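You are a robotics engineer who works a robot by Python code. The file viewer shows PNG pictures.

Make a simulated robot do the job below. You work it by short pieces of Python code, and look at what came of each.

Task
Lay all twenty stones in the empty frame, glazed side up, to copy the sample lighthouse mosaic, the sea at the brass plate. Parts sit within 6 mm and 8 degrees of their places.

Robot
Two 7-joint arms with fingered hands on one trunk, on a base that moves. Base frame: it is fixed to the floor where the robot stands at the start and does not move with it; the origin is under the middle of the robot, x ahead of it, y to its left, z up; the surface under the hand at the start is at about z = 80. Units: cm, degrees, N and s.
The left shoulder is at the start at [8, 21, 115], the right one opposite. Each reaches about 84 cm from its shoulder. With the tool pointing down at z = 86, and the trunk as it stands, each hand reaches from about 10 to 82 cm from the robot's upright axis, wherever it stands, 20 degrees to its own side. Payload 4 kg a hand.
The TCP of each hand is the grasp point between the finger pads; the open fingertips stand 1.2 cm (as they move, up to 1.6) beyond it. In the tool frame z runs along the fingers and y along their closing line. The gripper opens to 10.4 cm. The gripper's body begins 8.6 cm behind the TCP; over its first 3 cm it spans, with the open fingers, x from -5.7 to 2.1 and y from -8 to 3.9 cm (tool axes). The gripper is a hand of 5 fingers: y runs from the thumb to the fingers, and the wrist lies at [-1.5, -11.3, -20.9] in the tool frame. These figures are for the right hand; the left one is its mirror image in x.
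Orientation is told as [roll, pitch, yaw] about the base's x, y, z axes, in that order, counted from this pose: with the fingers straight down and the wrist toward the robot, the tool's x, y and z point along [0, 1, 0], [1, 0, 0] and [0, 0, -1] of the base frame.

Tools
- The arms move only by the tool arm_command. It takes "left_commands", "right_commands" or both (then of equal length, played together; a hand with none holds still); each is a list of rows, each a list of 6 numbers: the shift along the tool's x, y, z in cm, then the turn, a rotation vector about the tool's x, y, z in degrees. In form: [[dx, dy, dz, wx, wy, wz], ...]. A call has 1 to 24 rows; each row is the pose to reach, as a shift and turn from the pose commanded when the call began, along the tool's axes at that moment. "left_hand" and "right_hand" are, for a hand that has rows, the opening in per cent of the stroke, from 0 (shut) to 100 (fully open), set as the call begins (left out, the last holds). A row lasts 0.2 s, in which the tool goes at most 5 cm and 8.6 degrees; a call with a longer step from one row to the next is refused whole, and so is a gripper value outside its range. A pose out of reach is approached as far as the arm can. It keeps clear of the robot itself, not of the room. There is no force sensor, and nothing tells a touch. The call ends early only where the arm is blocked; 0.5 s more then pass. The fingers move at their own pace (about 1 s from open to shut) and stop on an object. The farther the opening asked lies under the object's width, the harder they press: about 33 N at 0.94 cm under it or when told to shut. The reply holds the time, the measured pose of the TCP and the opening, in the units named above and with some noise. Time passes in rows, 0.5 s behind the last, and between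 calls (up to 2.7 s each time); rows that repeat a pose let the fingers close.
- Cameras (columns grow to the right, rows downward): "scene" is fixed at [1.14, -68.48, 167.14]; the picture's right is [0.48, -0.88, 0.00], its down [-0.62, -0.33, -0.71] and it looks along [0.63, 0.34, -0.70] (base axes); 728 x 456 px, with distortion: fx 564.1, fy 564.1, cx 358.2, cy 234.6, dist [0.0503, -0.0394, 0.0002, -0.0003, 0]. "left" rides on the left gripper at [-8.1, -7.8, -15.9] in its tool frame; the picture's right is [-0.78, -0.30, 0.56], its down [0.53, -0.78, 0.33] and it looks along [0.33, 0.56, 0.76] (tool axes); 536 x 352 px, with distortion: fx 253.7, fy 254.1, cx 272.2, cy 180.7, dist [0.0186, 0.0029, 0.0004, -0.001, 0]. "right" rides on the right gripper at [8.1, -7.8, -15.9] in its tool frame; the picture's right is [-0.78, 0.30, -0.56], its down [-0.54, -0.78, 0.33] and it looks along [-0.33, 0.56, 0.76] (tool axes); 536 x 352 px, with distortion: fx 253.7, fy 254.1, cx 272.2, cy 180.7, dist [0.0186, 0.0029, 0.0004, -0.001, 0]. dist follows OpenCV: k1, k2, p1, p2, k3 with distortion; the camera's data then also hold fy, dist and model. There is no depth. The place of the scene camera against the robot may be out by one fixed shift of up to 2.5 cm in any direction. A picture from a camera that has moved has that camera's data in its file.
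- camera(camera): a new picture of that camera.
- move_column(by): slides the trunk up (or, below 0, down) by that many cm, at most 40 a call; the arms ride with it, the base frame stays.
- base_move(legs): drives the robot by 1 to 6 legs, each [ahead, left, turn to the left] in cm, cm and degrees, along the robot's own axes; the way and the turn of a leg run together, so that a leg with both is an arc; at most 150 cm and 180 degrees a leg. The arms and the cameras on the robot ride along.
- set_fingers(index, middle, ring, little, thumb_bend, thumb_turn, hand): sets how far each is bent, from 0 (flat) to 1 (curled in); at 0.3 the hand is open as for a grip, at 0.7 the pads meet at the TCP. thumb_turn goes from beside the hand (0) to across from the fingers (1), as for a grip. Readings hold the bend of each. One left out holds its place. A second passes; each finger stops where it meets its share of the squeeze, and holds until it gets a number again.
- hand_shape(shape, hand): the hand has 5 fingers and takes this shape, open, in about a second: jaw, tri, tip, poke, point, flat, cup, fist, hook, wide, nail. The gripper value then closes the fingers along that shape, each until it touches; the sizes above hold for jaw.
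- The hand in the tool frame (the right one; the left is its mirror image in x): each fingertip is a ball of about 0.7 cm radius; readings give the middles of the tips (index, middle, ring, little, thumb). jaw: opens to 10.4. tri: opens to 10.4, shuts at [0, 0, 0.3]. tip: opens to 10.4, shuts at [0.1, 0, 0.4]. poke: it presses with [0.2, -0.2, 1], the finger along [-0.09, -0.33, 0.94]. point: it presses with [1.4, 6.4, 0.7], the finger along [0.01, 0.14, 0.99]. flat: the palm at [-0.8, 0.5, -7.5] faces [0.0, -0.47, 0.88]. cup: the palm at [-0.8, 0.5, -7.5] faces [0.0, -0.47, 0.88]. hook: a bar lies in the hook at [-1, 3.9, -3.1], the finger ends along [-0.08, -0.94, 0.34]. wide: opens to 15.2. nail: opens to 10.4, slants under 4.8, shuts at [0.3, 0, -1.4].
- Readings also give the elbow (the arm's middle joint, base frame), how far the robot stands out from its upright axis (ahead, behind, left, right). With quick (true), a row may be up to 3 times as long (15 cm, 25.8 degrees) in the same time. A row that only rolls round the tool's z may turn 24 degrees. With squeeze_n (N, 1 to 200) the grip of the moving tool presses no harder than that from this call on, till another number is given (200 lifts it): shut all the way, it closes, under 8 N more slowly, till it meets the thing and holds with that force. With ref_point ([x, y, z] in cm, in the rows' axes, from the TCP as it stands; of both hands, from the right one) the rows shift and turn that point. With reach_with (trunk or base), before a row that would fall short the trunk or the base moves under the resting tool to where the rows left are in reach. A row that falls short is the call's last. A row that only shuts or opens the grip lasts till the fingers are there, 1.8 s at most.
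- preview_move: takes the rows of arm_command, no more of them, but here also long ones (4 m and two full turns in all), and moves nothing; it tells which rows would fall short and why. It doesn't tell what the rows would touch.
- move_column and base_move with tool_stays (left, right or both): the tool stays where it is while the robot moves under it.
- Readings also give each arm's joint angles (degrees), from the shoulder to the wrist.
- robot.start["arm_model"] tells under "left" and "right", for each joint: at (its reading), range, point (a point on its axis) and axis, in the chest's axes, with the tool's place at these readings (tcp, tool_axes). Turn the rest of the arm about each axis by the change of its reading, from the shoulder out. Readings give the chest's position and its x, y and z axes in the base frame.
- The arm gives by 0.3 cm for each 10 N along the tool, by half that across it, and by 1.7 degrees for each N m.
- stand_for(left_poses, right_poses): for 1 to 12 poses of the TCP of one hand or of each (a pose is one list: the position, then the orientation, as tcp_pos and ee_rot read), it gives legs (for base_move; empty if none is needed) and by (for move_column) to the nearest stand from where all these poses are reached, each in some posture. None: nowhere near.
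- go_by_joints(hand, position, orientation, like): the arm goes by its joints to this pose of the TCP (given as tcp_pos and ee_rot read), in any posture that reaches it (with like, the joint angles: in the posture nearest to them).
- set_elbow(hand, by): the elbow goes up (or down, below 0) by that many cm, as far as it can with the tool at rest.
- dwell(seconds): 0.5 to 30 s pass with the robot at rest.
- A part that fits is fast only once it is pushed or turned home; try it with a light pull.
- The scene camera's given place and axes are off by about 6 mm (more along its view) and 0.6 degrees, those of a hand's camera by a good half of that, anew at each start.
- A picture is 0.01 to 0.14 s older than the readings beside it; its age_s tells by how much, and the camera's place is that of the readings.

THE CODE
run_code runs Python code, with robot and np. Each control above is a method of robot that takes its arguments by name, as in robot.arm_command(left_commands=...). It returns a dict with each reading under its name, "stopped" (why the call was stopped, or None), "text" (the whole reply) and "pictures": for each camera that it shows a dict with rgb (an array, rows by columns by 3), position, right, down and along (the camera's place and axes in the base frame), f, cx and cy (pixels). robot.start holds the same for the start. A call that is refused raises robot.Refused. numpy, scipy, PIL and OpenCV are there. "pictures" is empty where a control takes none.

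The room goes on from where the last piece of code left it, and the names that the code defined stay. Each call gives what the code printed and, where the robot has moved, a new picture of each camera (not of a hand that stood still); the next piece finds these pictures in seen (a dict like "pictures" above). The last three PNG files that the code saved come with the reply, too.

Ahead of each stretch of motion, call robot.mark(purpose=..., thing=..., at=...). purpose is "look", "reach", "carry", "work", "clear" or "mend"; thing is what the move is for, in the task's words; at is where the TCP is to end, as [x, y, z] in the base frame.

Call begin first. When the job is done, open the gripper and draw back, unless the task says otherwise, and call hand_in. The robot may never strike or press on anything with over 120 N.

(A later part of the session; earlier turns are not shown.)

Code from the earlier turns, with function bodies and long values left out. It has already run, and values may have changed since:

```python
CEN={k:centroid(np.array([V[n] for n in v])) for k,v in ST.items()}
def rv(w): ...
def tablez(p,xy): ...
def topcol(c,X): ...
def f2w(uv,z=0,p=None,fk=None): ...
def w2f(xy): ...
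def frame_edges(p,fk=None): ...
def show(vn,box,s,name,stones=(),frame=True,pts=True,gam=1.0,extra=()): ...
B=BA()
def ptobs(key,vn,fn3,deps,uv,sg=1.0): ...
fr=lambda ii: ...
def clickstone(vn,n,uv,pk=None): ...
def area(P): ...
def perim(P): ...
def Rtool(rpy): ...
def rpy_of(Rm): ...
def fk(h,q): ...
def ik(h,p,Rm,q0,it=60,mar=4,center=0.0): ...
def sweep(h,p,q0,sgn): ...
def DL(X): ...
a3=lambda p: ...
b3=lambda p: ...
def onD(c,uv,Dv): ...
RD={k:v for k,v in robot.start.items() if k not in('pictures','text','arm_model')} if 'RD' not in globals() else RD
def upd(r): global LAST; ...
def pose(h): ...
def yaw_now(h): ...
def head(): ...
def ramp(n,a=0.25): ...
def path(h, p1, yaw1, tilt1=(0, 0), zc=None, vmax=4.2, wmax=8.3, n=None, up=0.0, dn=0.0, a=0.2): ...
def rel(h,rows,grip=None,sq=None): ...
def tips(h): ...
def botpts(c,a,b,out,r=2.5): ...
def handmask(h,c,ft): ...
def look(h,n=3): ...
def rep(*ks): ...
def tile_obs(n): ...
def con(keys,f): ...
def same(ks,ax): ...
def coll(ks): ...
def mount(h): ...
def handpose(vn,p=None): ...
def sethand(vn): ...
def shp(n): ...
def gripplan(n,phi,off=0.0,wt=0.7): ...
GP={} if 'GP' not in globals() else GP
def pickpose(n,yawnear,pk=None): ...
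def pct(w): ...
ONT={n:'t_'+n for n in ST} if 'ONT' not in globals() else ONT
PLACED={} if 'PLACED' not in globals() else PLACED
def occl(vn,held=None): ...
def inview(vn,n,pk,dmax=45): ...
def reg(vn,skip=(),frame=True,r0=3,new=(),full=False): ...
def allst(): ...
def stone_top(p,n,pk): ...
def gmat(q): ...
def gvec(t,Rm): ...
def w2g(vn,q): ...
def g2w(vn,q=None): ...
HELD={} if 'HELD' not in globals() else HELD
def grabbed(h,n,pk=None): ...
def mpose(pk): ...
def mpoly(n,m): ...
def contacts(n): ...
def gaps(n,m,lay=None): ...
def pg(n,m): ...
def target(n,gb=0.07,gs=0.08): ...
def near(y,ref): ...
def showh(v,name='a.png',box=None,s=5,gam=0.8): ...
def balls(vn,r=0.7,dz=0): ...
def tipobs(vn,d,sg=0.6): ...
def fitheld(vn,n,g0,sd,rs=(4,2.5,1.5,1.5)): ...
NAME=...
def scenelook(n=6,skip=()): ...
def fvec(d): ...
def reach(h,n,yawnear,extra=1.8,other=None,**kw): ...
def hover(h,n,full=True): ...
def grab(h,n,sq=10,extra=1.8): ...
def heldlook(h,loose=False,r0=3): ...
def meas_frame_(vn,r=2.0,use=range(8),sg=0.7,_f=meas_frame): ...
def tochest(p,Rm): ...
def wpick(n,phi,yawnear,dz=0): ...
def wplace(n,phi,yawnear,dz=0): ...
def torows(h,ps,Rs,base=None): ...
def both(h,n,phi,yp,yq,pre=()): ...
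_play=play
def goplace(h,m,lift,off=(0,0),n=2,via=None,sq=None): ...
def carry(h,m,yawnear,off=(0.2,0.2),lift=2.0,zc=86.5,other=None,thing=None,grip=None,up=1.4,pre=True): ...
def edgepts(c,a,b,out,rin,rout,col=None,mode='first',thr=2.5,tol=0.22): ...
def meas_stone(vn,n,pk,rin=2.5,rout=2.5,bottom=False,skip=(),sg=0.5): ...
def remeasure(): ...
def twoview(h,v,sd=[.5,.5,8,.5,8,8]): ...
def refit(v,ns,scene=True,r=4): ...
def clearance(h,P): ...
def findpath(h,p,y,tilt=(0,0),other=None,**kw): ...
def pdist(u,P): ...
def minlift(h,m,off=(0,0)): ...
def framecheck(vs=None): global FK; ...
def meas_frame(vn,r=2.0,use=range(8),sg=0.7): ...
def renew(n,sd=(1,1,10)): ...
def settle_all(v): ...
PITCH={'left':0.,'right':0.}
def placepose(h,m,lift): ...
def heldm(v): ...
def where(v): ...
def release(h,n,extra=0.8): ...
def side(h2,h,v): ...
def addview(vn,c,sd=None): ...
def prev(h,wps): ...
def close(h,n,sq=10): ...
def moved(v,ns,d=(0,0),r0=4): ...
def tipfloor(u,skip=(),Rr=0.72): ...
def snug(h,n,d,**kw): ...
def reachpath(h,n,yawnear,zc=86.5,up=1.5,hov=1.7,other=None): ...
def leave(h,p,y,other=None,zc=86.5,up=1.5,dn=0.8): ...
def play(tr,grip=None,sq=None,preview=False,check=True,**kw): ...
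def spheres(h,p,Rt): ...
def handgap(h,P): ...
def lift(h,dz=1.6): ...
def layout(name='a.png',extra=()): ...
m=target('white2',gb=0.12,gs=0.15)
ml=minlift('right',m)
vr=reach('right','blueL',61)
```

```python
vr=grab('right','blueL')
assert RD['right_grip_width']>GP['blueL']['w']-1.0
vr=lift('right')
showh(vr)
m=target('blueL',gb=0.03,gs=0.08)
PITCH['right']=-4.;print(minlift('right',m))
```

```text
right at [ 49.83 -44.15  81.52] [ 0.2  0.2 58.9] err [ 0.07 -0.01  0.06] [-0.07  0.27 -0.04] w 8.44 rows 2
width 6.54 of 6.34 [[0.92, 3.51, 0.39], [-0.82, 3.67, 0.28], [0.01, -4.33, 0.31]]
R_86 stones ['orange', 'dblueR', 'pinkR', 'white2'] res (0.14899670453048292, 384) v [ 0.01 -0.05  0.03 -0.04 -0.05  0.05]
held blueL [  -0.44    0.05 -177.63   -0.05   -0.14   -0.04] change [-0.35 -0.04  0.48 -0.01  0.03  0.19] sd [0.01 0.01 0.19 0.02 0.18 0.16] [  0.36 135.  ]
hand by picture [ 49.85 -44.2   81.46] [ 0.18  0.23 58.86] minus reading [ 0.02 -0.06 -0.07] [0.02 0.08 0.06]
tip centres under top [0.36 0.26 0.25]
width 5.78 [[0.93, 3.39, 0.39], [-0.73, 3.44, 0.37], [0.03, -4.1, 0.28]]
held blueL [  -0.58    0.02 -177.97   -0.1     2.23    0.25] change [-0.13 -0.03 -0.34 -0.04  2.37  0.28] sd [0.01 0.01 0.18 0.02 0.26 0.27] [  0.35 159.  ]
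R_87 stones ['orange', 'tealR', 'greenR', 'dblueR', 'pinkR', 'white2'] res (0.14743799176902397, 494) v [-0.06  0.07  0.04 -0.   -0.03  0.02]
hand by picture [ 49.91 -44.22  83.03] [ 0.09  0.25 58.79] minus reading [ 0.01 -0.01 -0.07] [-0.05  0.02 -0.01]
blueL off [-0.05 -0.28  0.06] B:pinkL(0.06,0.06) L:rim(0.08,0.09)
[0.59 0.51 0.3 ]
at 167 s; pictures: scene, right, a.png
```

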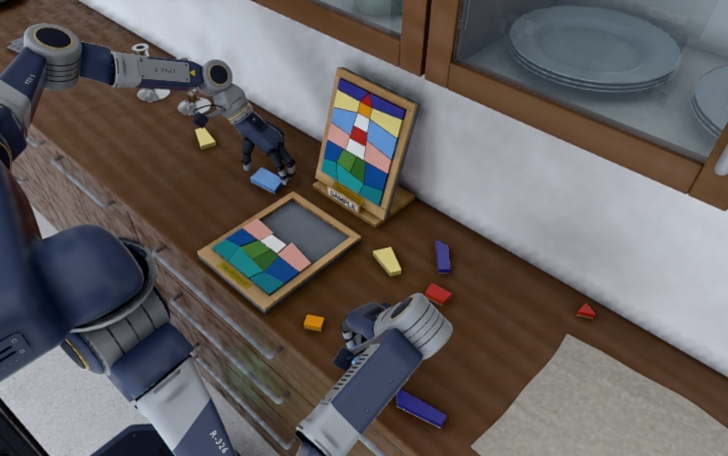

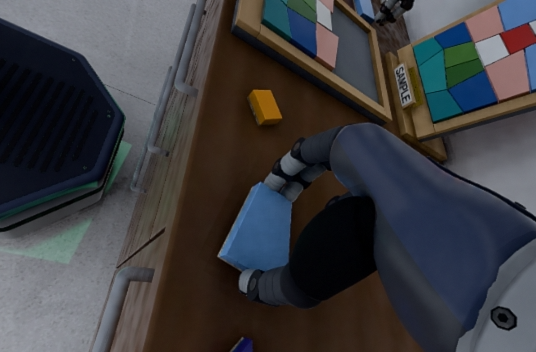

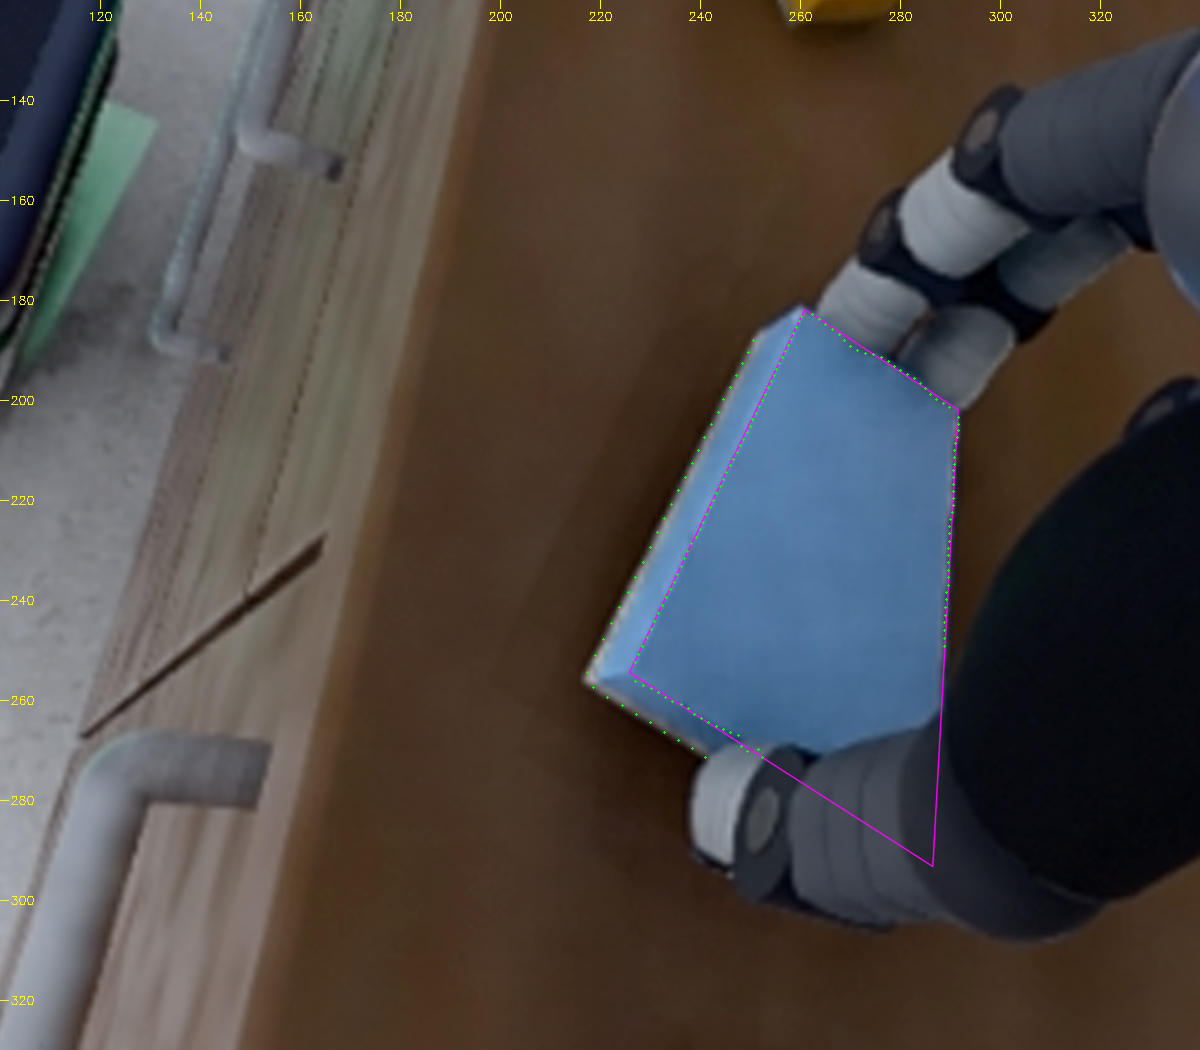

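```python
p,e=placepose('right',m+[.3,.45,0],2.0);P=findpath('right',p,near(e[2],76),e[:2],zc=86,up=0,dn=0.8,vmax=3.6,a=0.25);hg=handgap('right',P);print(len(P),hg)
assert hg[0]>1.5
vr=carry('right',m,76,off=(0.3,0.45),lift=2.1,zc=86,up=0,pre=False)
showh(vr)
```

```text
path variant 1 0 clearance (np.float64(13.0), 'wrist/cupboard')
15 (7.4, 14, 7, 4)
path variant 1 0 clearance (np.float64(13.0), 'wrist/cupboard')
right at [ 70.97 -10.51  84.7 ] [-2.  -4.5 74. ] err [-0.02  0.45  0.07] [0.31 0.15 0.25] w 5.75 rows 15
held blueL [  -0.6    -0.06 -177.26   -0.09    1.77    0.85] change [-0.02 -0.08  0.71 -0.04  1.91  0.89] sd [0.01 0.01 0.18 0.03 0.27 0.26] [  0.28 153.  ]
R_88 stones ['tealL', 'dblueL', 'greenR', 'greenL', 'pinkL', 'white2'] res (0.2076550845121255, 1128) v [ 0.09  0.04 -0.06  0.09 -0.03  0.05]
hand by picture [ 71.   -10.65  84.77] [-1.86 -4.47 74.01] minus reading [ 0.03 -0.14  0.07] [0.01 0.15 0.03]
blueL off [-0.03  0.19  1.16] B:pinkL(0.47,0.59) L:rim(0.08,0.14)
  underside corners over floor [2.23 1.84 1.83 2.24] tips over their floor [np.float64(1.66), np.float64(1.69), np.float64(1.88)]
at 171 s; pictures: scene, right, a.png
```

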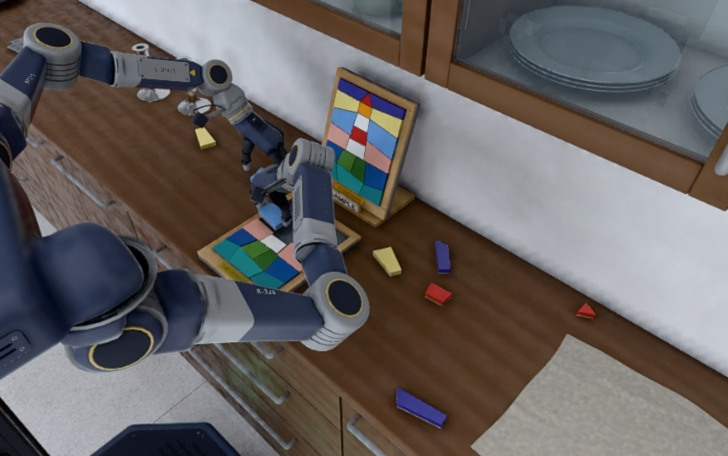

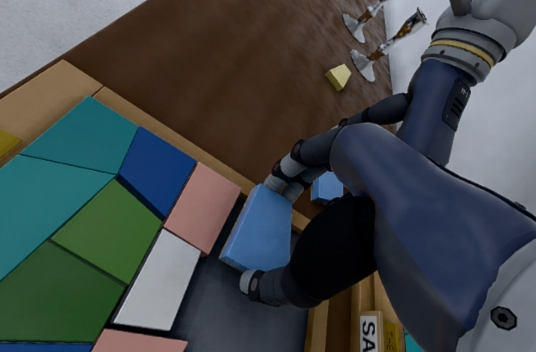

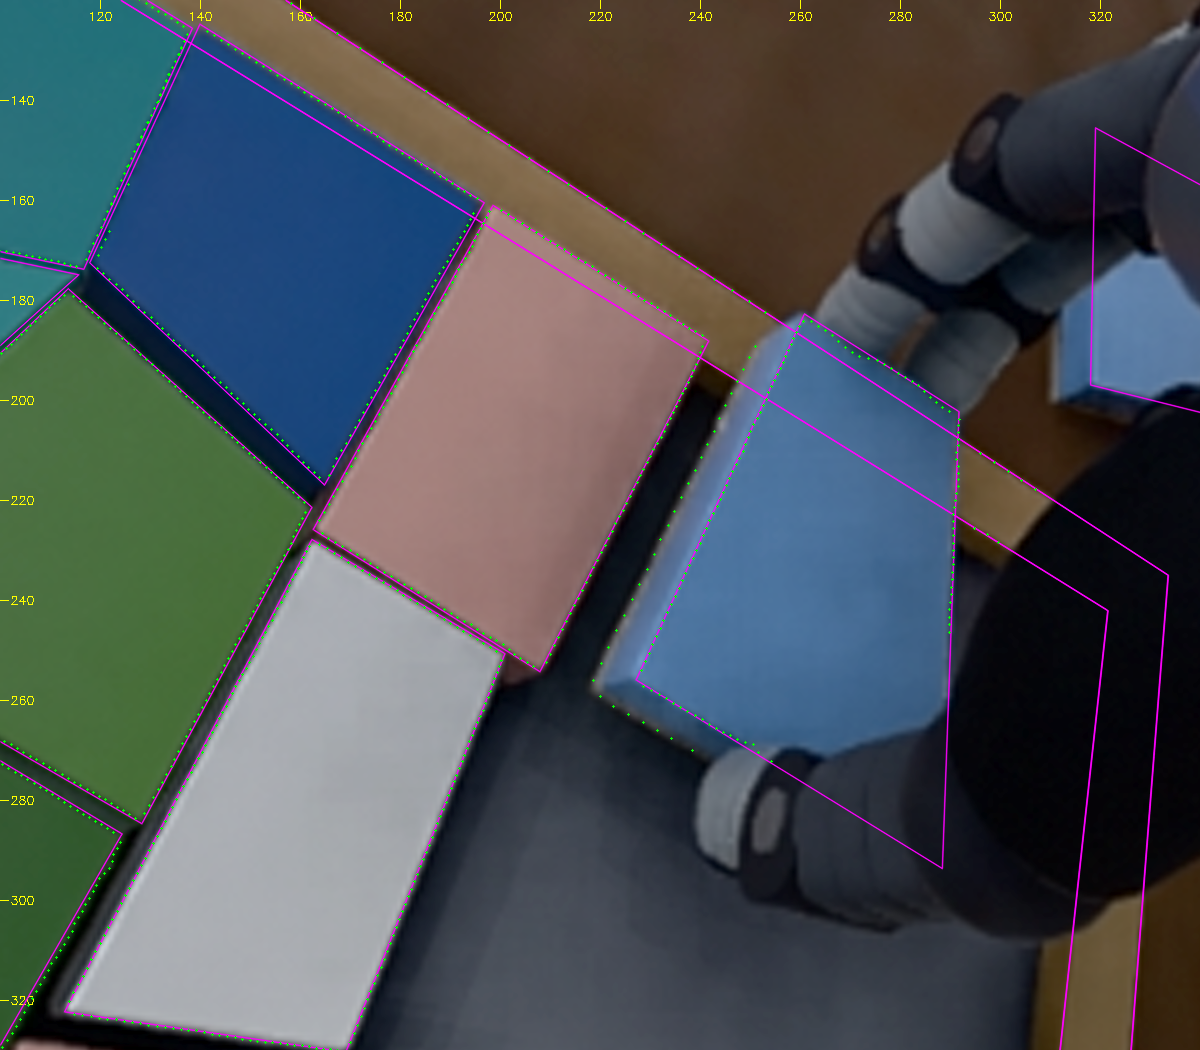

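```python
HELD['right'][1][4]=2.0;print(minlift('right',m))
vr=goplace('right',m,0.58,off=(0.0,-0.04),via=[((0.25,0.35),1.15),((0.15,0.22),0.62)],sq=5)
showh(vr)
```

```text
[0.56 0.53 0.39]
right at [ 70.45 -10.48  83.14] [-2.4 -4.7 73.1] err [-0.08 -0.08 -0.02] [-0.25 -0.33  0.01] w 5.91 rows 3
held blueL [  -0.64   -0.   -177.24   -0.08   -0.06    0.97] change [-0.04  0.06  0.02 -0.03  0.08  1.01] sd [0.01 0.01 0.19 0.03 0.29 0.26] [  0.13 121.  ]
R_89 stones ['tealL', 'tealM', 'dblueL', 'greenR', 'greenL', 'pinkL', 'white2'] res (0.23238952632309806, 1220) v [ 0.1   0.03 -0.06  0.1  -0.07  0.04]
hand by picture [ 70.48 -10.45  83.15] [-2.27 -4.8  73.06] minus reading [0.03 0.03 0.01] [ 0.14  0.1  -0.03]
blueL off [-0.07 -0.38  0.12] B:pinkL(-0.05,-0.04) L:rim(0.06,0.07)
  underside corners over floor [0.54 0.12 0.32 0.68] tips over their floor [np.float64(0.08), np.float64(0.06), np.float64(0.26)]
at 172 s; pictures: scene, right, a.png
```

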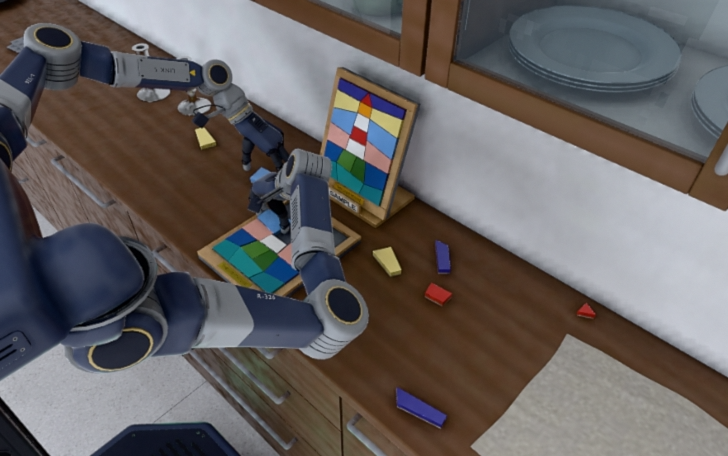

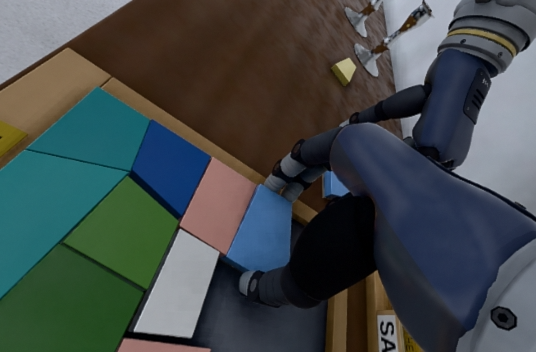

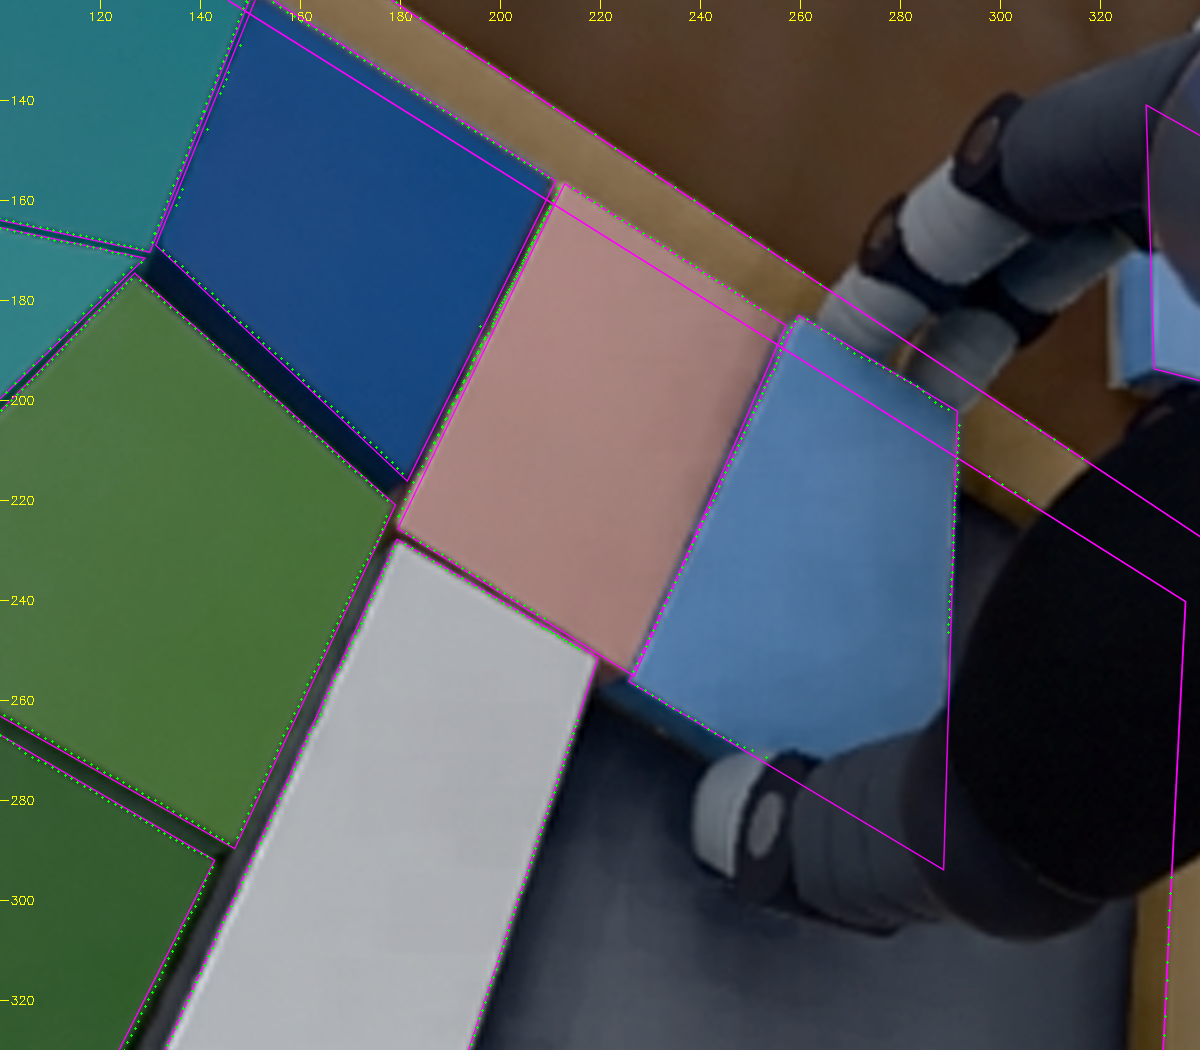

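```python
vr=release('right','blueL',extra=0.6)
moved(vr,['pinkL'],d=(0,-0.05),r0=2)
pg('blueL',mpose(PLACED['blueL']))
showh(vr)
```

```text
R_90 stones ['tealL', 'tealM', 'dblueL', 'greenR', 'greenL', 'pinkL', 'white2', 'blueL'] res (0.2421442080213312, 1428) v [ 0.17  0.   -0.02  0.11 -0.04  0.01]
hand by picture [ 70.44 -10.36  83.18] [-2.2  -4.87 73.05] minus reading [-0.07  0.01  0.09] [ 0.1   0.07 -0.04]
blueL off [-0.11 -0.4   0.05] B:pinkL(-0.07,-0.07) L:rim(0.02,0.03)
R_90 stones ['tealL', 'tealM', 'dblueL', 'greenR', 'greenL', 'pinkL', 'white2', 'blueL'] res (0.19902945288748936, 1418) v [ 0.17  0.   -0.02  0.12 -0.04 -0.01]
hand by picture [ 70.44 -10.35  83.18] [-2.21 -4.88 73.07] minus reading [-0.07  0.02  0.09] [ 0.1   0.06 -0.02]
pinkL off [-0.11 -0.3  -0.18] B:dblueL(0.02,0.02) B:greenL(0.03,0.01) R:white2(0.11,0.04) T:blueL(0.06,0.05) L:rim(0.04,0.02)
blueL off [-0.11 -0.4   0.05] B:pinkL(0.05,0.06) L:rim(0.02,0.03)
at 173 s; pictures: scene, right, a.png
```

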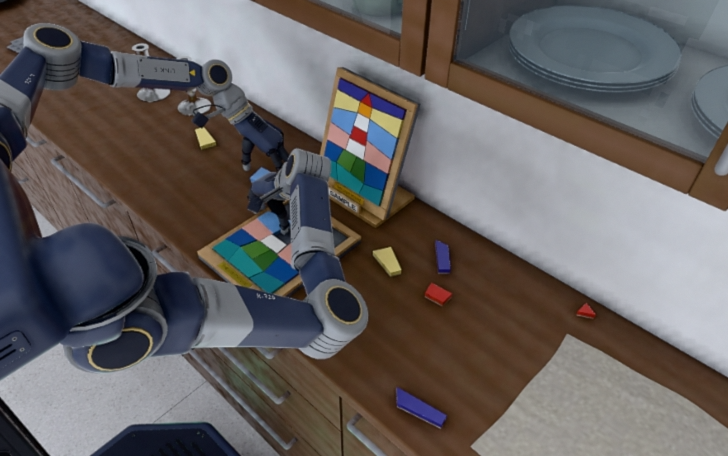

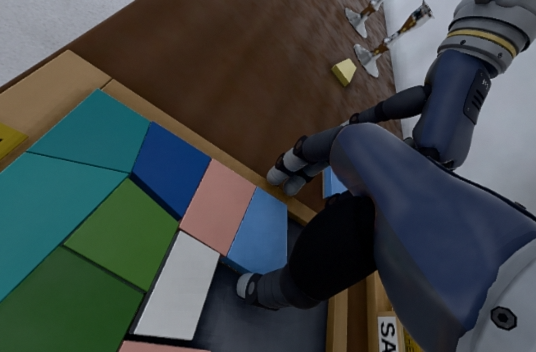

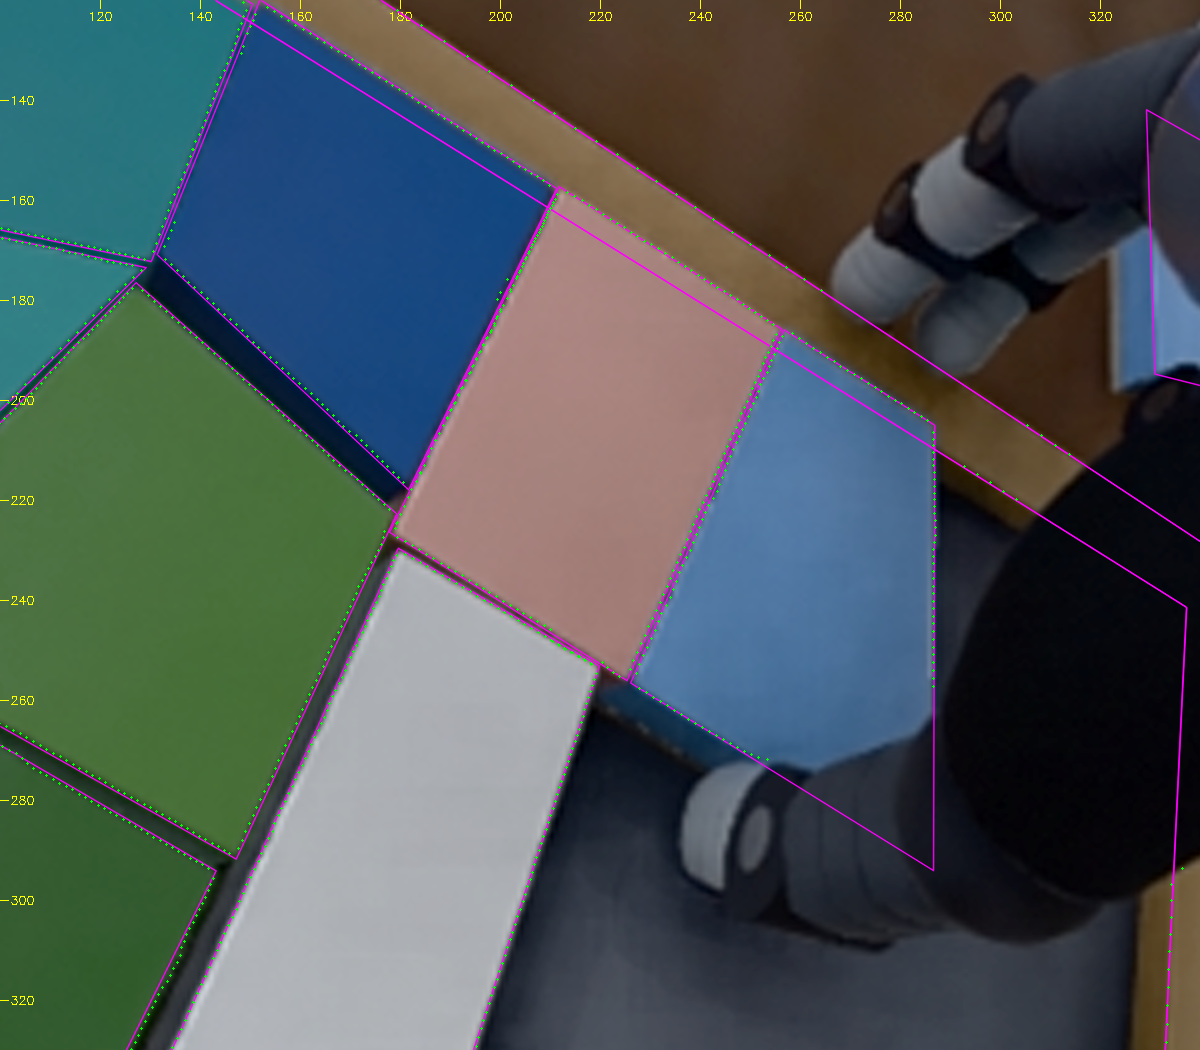

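```python
for phi,yp,yq in[(90,172,-14),(270,-8,166),(0,82,-104),(180,-98,76)]:
    both('right','red',phi,yp,yq)
    a=wpick('red',phi,yp);b=wplace('red',phi,yq);print('   clearance',clearance('right',np.array([np.r_[a[:3],0,0,a[3]]])),clearance('right',np.array([np.r_[b[:3],0,0,b[3]]])))
for ph in(0,90,180,270):print(ph,gripplan('red',ph))
```

```text
red 90 [ 70. -49.  81. 173.] [ 68. -16.  83. -14.] rows->wp [0, 0, 1, 2, 3, 3, 3, 4] right hand would fall short: row 2, 3, 4, 5 (row 2: joint 4, 6 at its end (1 is at the shoulder); short by 13.0 cm and 33.0 degrees; another posture of the arm reaches the last pose; with reach_with the robot looks for a place from which the rows are in reach)
   clearance (np.float64(2.2), 'wrist/wall') (np.float64(12.7), 'fingers/sample')
red 270 [ 70. -49.  81.  -7.] [ 68. -16.  83. 166.] rows->wp [0, 0, 1, 2, 3, 3, 3, 4] every row is in reach
   clearance (np.float64(13.0), 'fingers/wall') (np.float64(7.2), 'wrist/sample')
red 0 [ 70. -49.  81.  85.] [  68.  -16.   83. -102.] rows->wp [0, 1, 2, 3, 3, 3, 4] right hand would fall short: row 2 (row 2: joint 4 at its end (1 is at the shoulder); short by 2.1 cm and 0.0 degrees; another posture of the arm reaches the last pose; with reach_with the robot looks for a place from which the rows are in reach)
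   clearance (np.float64(9.8), 'wrist/wall') (np.float64(11.8), 'camera/sample')
red 180 [  70.  -49.   81. -100.] [ 68. -16.  83.  73.] rows->wp [0, 0, 0, 1, 2, 3, 3, 3, 4] every row is in reach
   clearance (np.float64(8.4), 'camera/wall') (np.float64(14.7), 'palm/sample')
red finger edge spans [-1.4  1.4] thumb edge [-1.2  1.6] width 4.3 phi 2.7
0 {'c': array([0.10091767, 0.00468432]), 'phi': np.float64(2.657606455153058), 'w': np.float64(4.304565032786927)}
red finger edge spans [-2.1  1.9] thumb edge [-2.4  2.2] width 2.87 phi 90.0
90 {'c': array([0.00000802, 0.0992052 ]), 'phi': np.float64(89.99537025009454), 'w': np.float64(2.8728936827050444)}
red finger edge spans [-1.5  1.4] thumb edge [-1.6  1.2] width 4.31 phi 177.5
180 {'c': array([ 0.12944117, -0.00557053]), 'phi': np.float64(177.53578520584995), 'w': np.float64(4.3068713957339995)}
red finger edge spans [-2.2  2.4] thumb edge [-1.9  2.1] width 2.87 phi 270.0
270 {'c': array([0.00004741, 0.09920561]), 'phi': np.float64(269.9726204500407), 'w': np.float64(2.8728937218058115)}
at 173 s; pictures: scene
```

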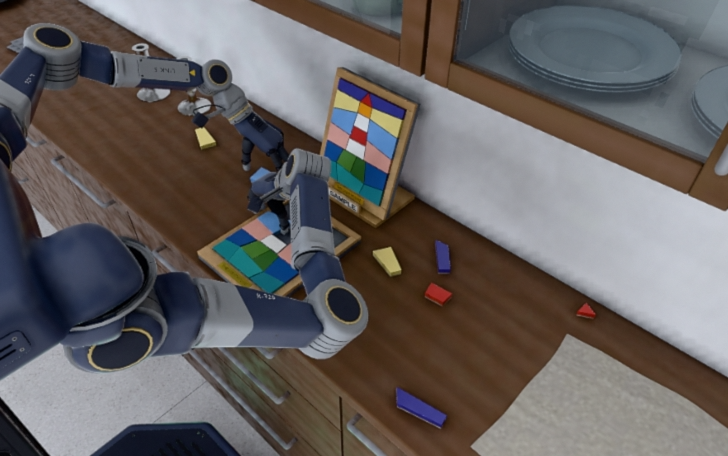

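```python
g=gripplan('indigoL',270);print(g);a=wpick('indigoL',270,-57);b=wplace('indigoL',270,166);print(a,b)
for pt in(10,15,20,25):
    for dv in (0,-1.5):
        bb=b.copy();bb[:2]+=fvec((0,dv));R_=Rtool([0,0,bb[3]])@rv([pt,0,0]);e=rpy_of(R_)
        print(pt,dv,clearance('right',np.array([np.r_[bb[:3],e]])),end=' ');prev('right',[np.r_[f2w((14,8),87),120,pt],np.r_[bb,pt]])
print(RD['chest position'],RD['right_joint angles'],RD['trunk travel left (down, up)'])
```

```text
indigoL finger edge spans [-3.7  3. ] thumb edge [-3.8  4.5] width 2.38 phi 268.5
{'c': array([-0.00026191, -0.01022075]), 'phi': np.float64(268.53210544283974), 'w': np.float64(2.3784060547539476)}
[ 79.79735415 -46.57970946  81.45       -60.07790595] [ 77.18098795 -13.20960049  83.3        164.109202  ]
10 0 (np.float64(3.3), 'wrist/sample') rows->wp [0, 1] right hand would fall short: row 2 (row 2: joint 4 at its end (1 is at the shoulder); short by 3.5 cm and 9.0 degrees; no clear posture reaches the last pose from here; it does with the base 10.0 cm ahead and 0.0 to the left; it does with the tool turned by [-8.0, -29.0, 0.0] degrees about the base axes; with reach_with the robot looks for a place from which the rows are in reach)
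10 -1.5 (np.float64(4.7), 'wrist/sample') rows->wp [0, 1] right hand would fall short: row 2 (row 2: joint 4 at its end (1 is at the shoulder); short by 2.3 cm and 6.0 degrees; no clear posture reaches the last pose from here; it does with the base 10.0 cm ahead and 0.0 to the left; it does with the tool turned by [-8.0, -29.0, 0.0] degrees about the base axes; with reach_with the robot looks for a place from which the rows are in reach)
15 0 (np.float64(5.4), 'wrist/sample') rows->wp [0, 1] right hand would fall short: row 2 (row 2: joint 4 at its end (1 is at the shoulder); short by 1.9 cm and 5.0 degrees; no clear posture reaches the last pose from here; it does with the base 10.0 cm ahead and 0.0 to the left; it does with the tool turned by [-8.0, -29.0, 0.0] degrees about the base axes; with reach_with the robot looks for a place from which the rows are in reach)
15 -1.5 (np.float64(6.8), 'wrist/sample') rows->wp [0, 1] right hand would fall short: row 2 (row 2: joint 4 at its end (1 is at the shoulder); short by 0.6 cm and 2.0 degrees; no clear posture reaches the last pose from here; it does with the base 10.0 cm ahead and 0.0 to the left; it does with the tool turned by [-4.0, -14.0, 0.0] degrees about the base axes; with reach_with the robot looks for a place from which the rows are in reach)
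20 0 (np.float64(6.8), 'thumb/sample') rows->wp [0, 1] every row is in reach
20 -1.5 (np.float64(8.2), 'thumb/sample') rows->wp [0, 1] every row is in reach
25 0 (np.float64(7.3), 'thumb/sample') rows->wp [0, 1] every row is in reach
25 -1.5 (np.float64(8.7), 'thumb/sample') rows->wp [0, 1] every row is in reach
[20.32, -3.41, 114.04] [18.1, 60.9, -72.6, 73.3, 82.9, -62.7, -44.3] [-51.6, 32.4]
at 173 s; pictures: scene
```

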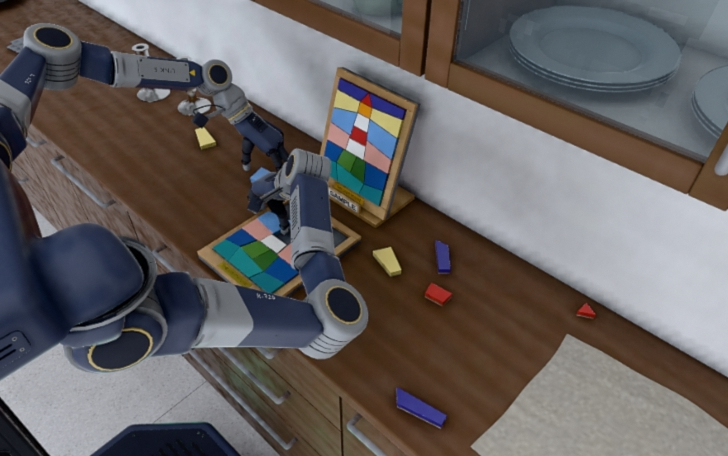

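```python
DEPTH=0.24
GP['red']=gripplan('red',270)
P,p=reachpath('right','red',-7);print(len(P),handgap('right',P))
robot.mark(purpose='reach',thing=NAME['red'],at=p.round(2).tolist())
play({'right':P[:2]}) if False else None
vr=reach('right','red',-7)
print(RD['right_grip_width'])
showh(vr)
```

```text
red finger edge spans [-2.2  2.4] thumb edge [-1.9  2.1] width 2.87 phi 270.0
path variant 1 0 clearance (np.float64(9.1), 'fingers/sample')
13 (7.8, 0, 7, 4)
path variant 1 0 clearance (np.float64(9.1), 'fingers/sample')
right at [ 70.17 -49.59  83.38] [ 0.  -0.2 -7.4] err [-0.03 -0.17  0.14] [-0.03 -0.2   0.08] w 7.0 rows 13
R_91 stones ['red', 'yellowL', 'indigoL'] res (0.24077543712517074, 409) v [ 0.04  0.08 -0.02  0.04  0.02 -0.1 ]
full (0.14076400315298954, 48983)
hand by picture [ 70.   -49.68  83.37] [-0.04  0.   -7.5 ] minus reading [-0.17 -0.09 -0.01] [-0.01  0.21 -0.1 ]
to go [ 0.19  0.25 -1.84] 0.3
7.0
at 176 s; pictures: scene, right, a.png
```

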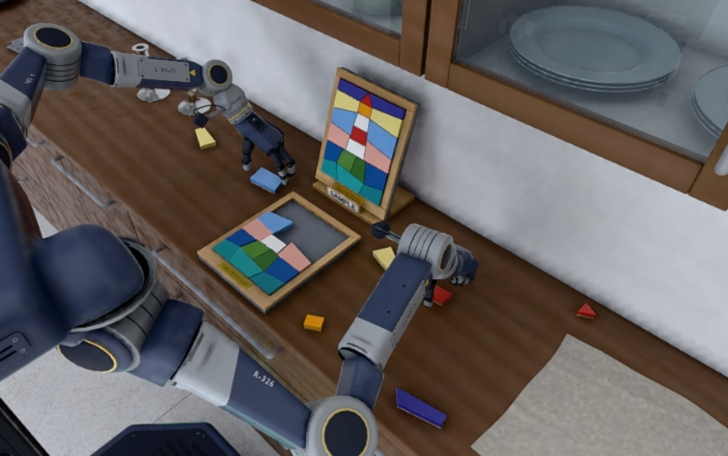

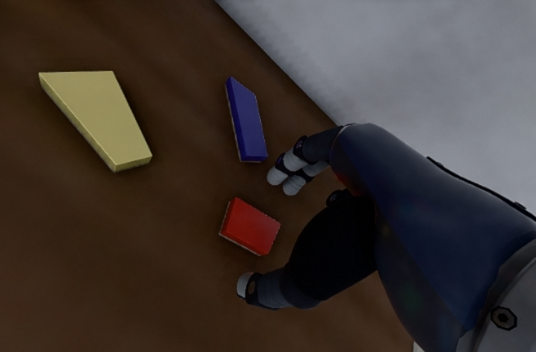

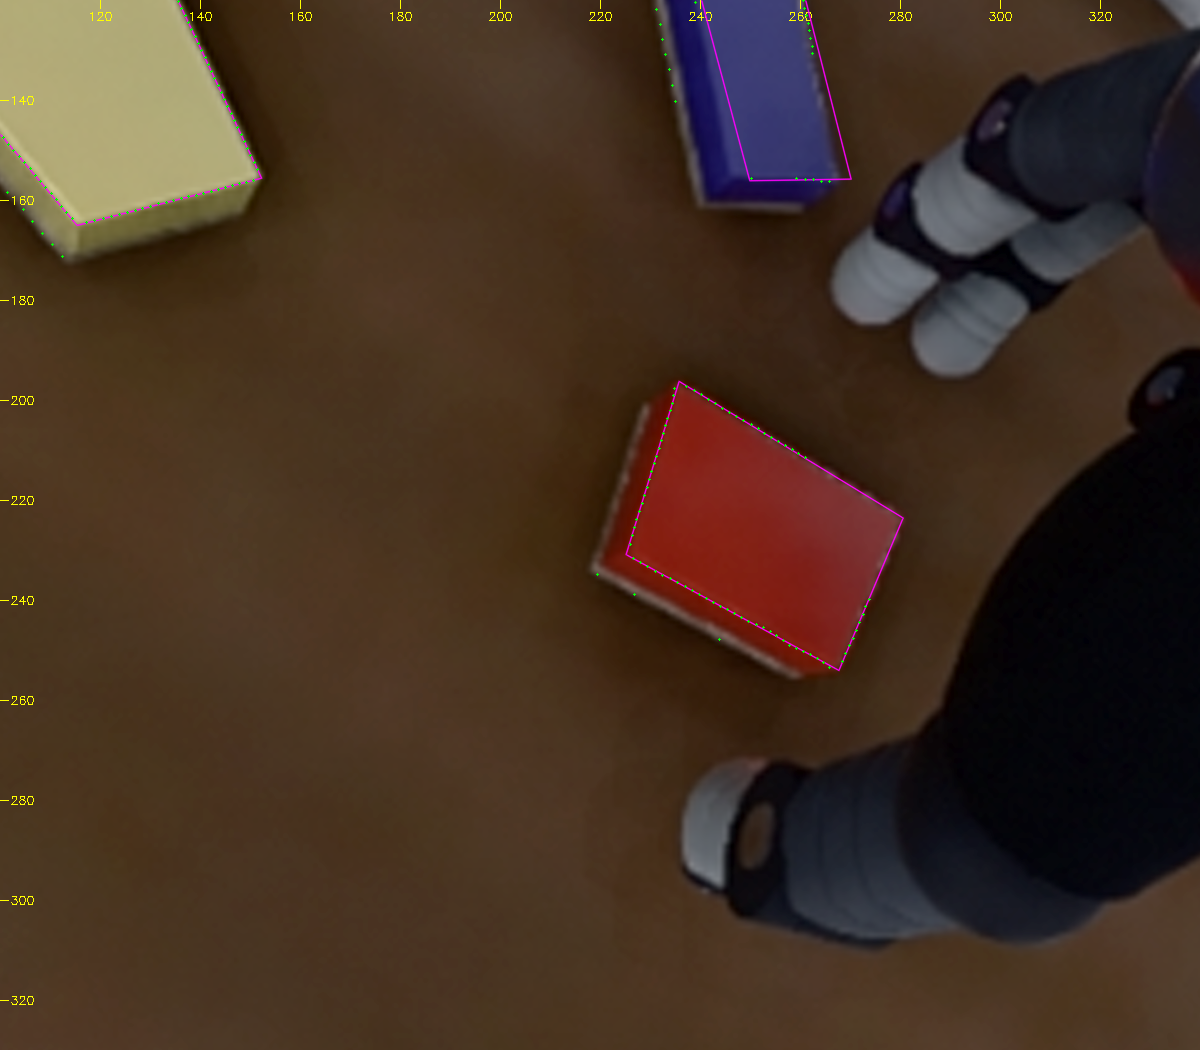

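```python
old=ONT['indigoL'];B.add('t_indigoLc',B.p[old],[1,1,10]);ONT['indigoL']='t_indigoLc';B.obs.pop((vr,'indigoL',old),None)
for r_ in(6,4,2.5,1.5,1.5):
    meas_stone(vr,'indigoL','t_indigoLc',r_,r_,bottom=r_<2);res=B.solve(['t_indigoLc'],[(vr,'indigoL','t_indigoLc')],hub=1.5 if r_>2 else .35)
print(B.p[old],B.p['t_indigoLc'],res)
X=stone_top(B.p,'indigoL','t_indigoLc')[0];print([round(pdist(t[:2],X[:,:2]),2) for t in tips('right')])
showh(vr,box=(200,60,320,200),s=7)
```

```text
[ 79.87050368 -46.47084915  31.21730577] [ 79.81325036 -46.3642652   27.97626991] (0.239644666885398, 149)
[np.float64(2.53), np.float64(3.5), np.float64(8.51), np.float64(9.24), np.float64(10.41)]
at 176 s; pictures: a.png
```

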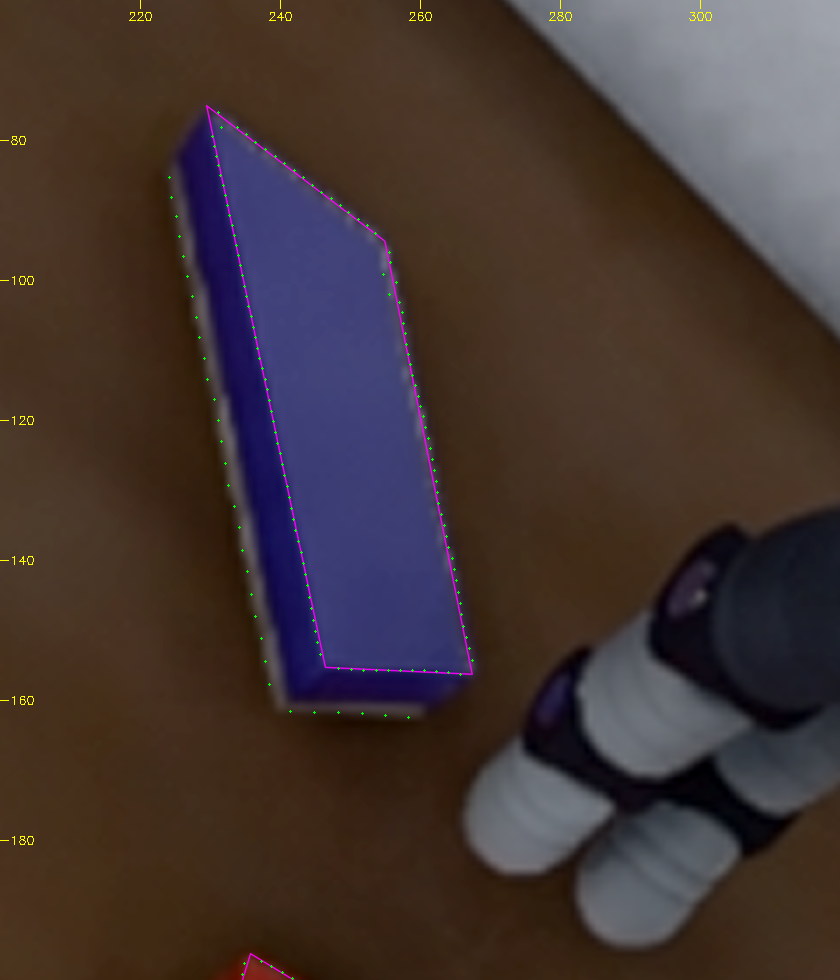

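```python
def grabp(h,n,pitch,depth=0.25,sq=10,extra=1.8):
    p,y=pickpose(n,yaw_now(h),ONT[n]);w=GP[n]['w']+extra;R_=Rtool([0,0,y])@rv([pitch,0,0]);hw=GP[n]['w']/2+0.5
    ft=np.array([[0,hw,0.425],[0,-hw,0.26]]);z=(ft@R_.T)[:,2];p=p.copy();p[2]=B.p['tz'][0]+B.p['h'][0]-depth-z.mean();print('planned depths',(B.p['tz'][0]+B.p['h'][0]-p[2]-z).round(2),p.round(2))
    robot.mark(purpose='reach',thing=NAME[n],at=p.round(2).tolist())
    play({h:path(h,p,y,rpy_of(R_)[:2],n=2)},grip={h:pct(w)} if abs(w-RD[h+'_grip_width'])>0.8 else None)
    d=B.p['tz'][0]+B.p['h'][0]-tips(h)[[0,1,4],2];print('open tips under top',d.round(2));assert d.min()>0.02
    return close(h,n,sq)
vr=grabp('right','red',-2.6,0.26)
vr=lift('right')
showh(vr)
```

```text
planned depths [0.25 0.27] [ 70.19 -49.43  81.5 ]
right at [ 70.32 -49.46  81.5 ] [ 0.  -2.9 -7. ] err [ 0.2   0.06 -0.05] [-0.04 -0.3   0.16] w 5.11 rows 2
open tips under top [0.26 0.08 0.41]
width 2.24 of 2.87 [[0.94, 1.64, 0.38], [-0.97, 1.61, 0.46], [0.0, -2.31, 0.33]]
R_92 stones ['yellowL', 'indigoL'] res (0.1334586583080387, 397) v [ 0.12 -0.03  0.02  0.02  0.02 -0.13]
held red [-0.18  0.03 88.15 -0.08  0.    2.8 ] change [-0.29  0.   -1.8   0.   -0.08  0.05] sd [0.01 0.01 0.41 0.02 0.19 0.19] [ 0.13 70.  ]
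hand by picture [ 70.18 -49.46  81.5 ] [-0.08 -2.75 -7.08] minus reading [-0.09  0.01  0.  ] [ 0.04  0.15 -0.07]
tip centres under top [0.22 0.3  0.36]
width 2.22 [[0.94, 1.64, 0.38], [-0.97, 1.61, 0.46], [0.0, -2.31, 0.33]]
held red [-0.18  0.06 89.24 -0.09 -0.01  2.93] change [-0.    0.03  1.09 -0.01 -0.01  0.13] sd [0.02 0.01 0.46 0.03 0.42 0.38] [ 0.23 73.  ]
R_93 stones ['yellowL', 'indigoL'] res (0.13668785478638915, 380) v [ 0.02 -0.05  0.03 -0.07  0.02 -0.05]
hand by picture [ 70.17 -49.49  83.14] [-0.11 -2.76 -7.02] minus reading [-0.02  0.01  0.09] [ 0.01  0.14 -0.02]
at 180 s; pictures: scene, right, a.png
```

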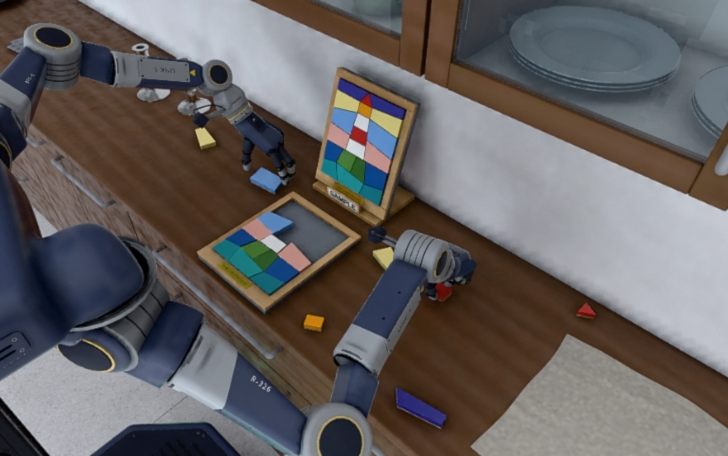

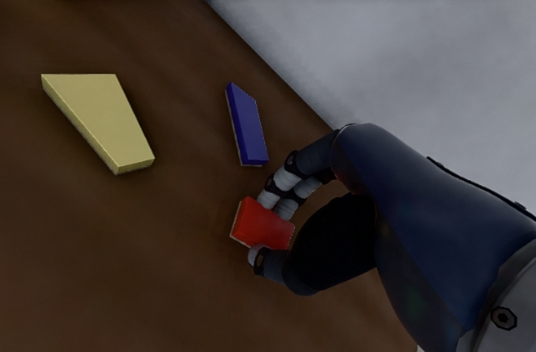

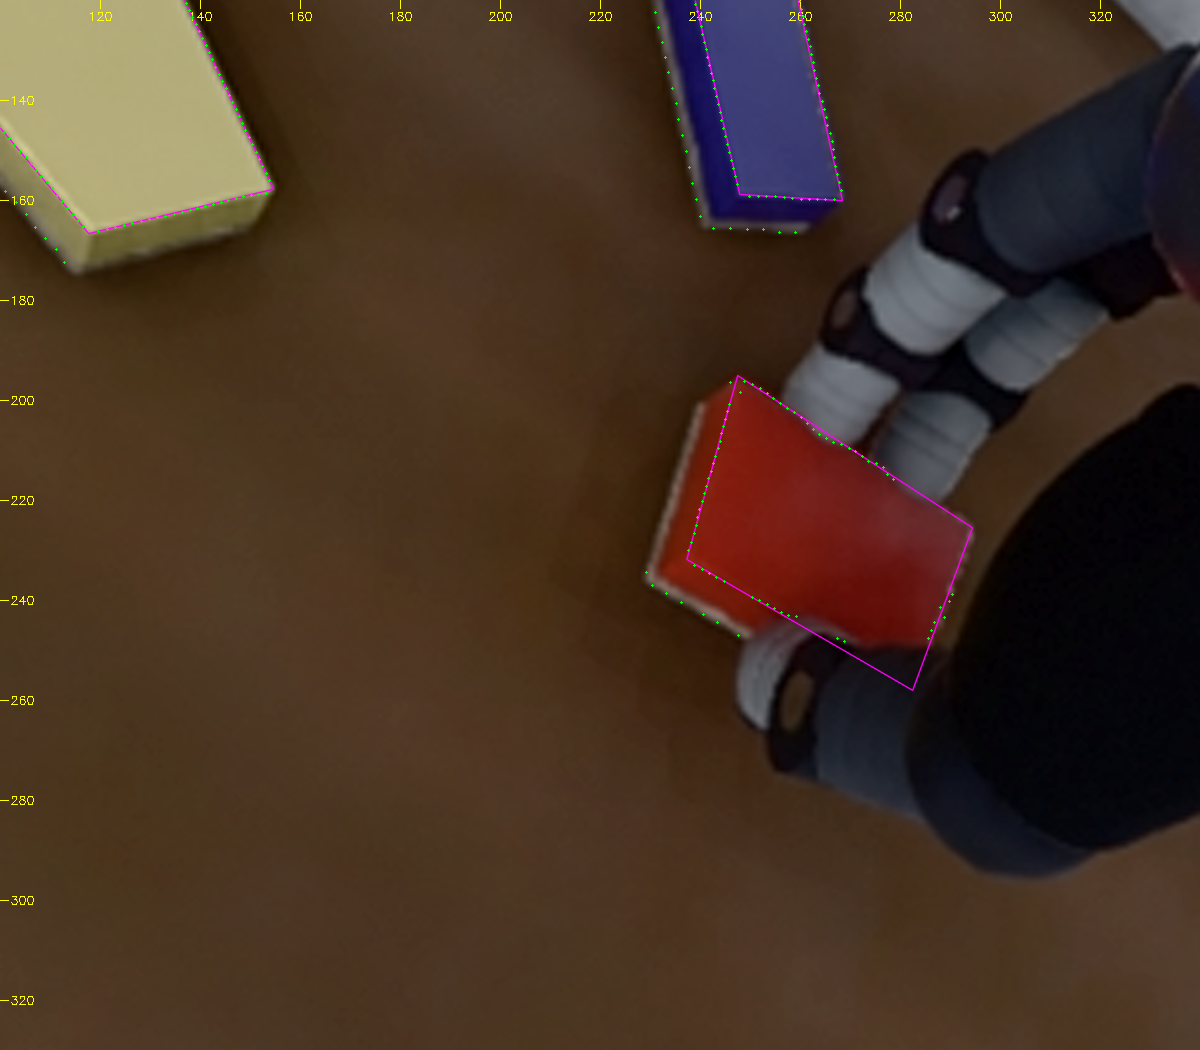

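```python
mr=np.r_[CEN['red']+[0,-0.0],0]
for pt in(0,-3,-6,-9):
    PITCH['right']=pt
    for lf in(2.2,1.2):
        p,e=placepose('right',mr,lf);P=path('right',p,near(e[2],166),e[:2],zc=86,up=0,dn=0.8,vmax=3.6,a=0.25)
        print(pt,lf,minlift('right',mr),clearance('right',P),len(P),_play({'right':P},preview=True).split('\n')[0][:200])
PITCH['right']=0
print(robot.start['arm_model']['right'])
```

```text
0 2.2 [ 1.12  1.2  -0.02] (np.float64(6.0), 'wrist/sample') 24 every row is in reach
0 1.2 [ 1.12  1.2  -0.02] (np.float64(6.0), 'wrist/sample') 24 every row is in reach
-3 2.2 [1.1  1.19 0.16] (np.float64(5.0), 'wrist/sample') 24 right hand would fall short: row 23, 24 (row 23: joint 3, 5, 6 at its end (1 is at the shoulder); short by 0.5 cm and 2.0 degrees; no clear posture reaches the last pose from here; it does with the ba
-3 1.2 [1.1  1.19 0.16] (np.float64(5.0), 'wrist/sample') 24 right hand would fall short: row 23, 24 (row 23: joint 3, 5, 6 at its end (1 is at the shoulder); short by 0.6 cm and 2.0 degrees; no clear posture reaches the last pose from here; it does with the ba
-6 2.2 [1.09 1.17 0.35] (np.float64(3.9), 'wrist/sample') 24 right hand would fall short: row 21, 22, 23, 24 (row 21: joint 6 at its end (1 is at the shoulder); short by 0.7 cm and 3.0 degrees; no clear posture reaches the last pose from here; it does with the 
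-6 1.2 [1.09 1.17 0.35] (np.float64(3.9), 'wrist/sample') 24 right hand would fall short: row 21, 22, 23, 24 (row 21: joint 6 at its end (1 is at the shoulder); short by 0.7 cm and 3.0 degrees; no clear posture reaches the last pose from here; it does with the 
-9 2.2 [1.07 1.16 0.54] (np.float64(2.8), 'wrist/sample') 24 right hand would fall short: row 20, 21, 22, 23, 24 (row 20: joint 6 at its end (1 is at the shoulder); short by 0.4 cm and 2.0 degrees; no clear posture reaches the last pose from here; it does with 
-9 1.2 [1.07 1.16 0.54] (np.float64(2.7), 'wrist/sample') 24 right hand would fall short: row 20, 21, 22, 23, 24 (row 20: joint 6 at its end (1 is at the shoulder); short by 0.4 cm and 2.0 degrees; no clear posture reaches the last pose from here; it does with 
{'at': [71.93, 63.05, -38.55, 106.09, 60.7, -105.87, 5.76], 'range': [[-107.0, 107.0], [-66.0, 124.0], [-147.0, 147.0], [2.0, 147.0], [-164.0, 164.0], [-115.0, 115.0], [-172.0, 172.0]], 'point': [[7.68, -20.86, 7.05], [7.7, -20.87, 0.05], [10.2, -28.5, -4.01], [14.63, -46.02, -14.89], [19.43, -43.38, -6.76], [31.6, -41.38, 9.49], [35.83, -41.39, 3.92]], 'axis': [[0.0026, -0.0011, -1.0], [-0.9507, -0.3101, -0.0021], [0.2776, -0.848, -0.4516], [-0.6573, -0.5104, 0.5544], [0.5963, 0.0977, 0.7968], [0.0802, -0.9949, 0.0619], [0.6053, -0.0007, -0.796]], 'slides': [False, False, False, False, False, False, False], 'tcp': [43.03, -39.9, -11.38], 'tool_axes': [[-0.0003, 1.0, -0.0011], [1.0, 0.0003, 0.0043], [0.0043, -0.0011, -1.0]]}
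at 180 s; pictures: scene
```

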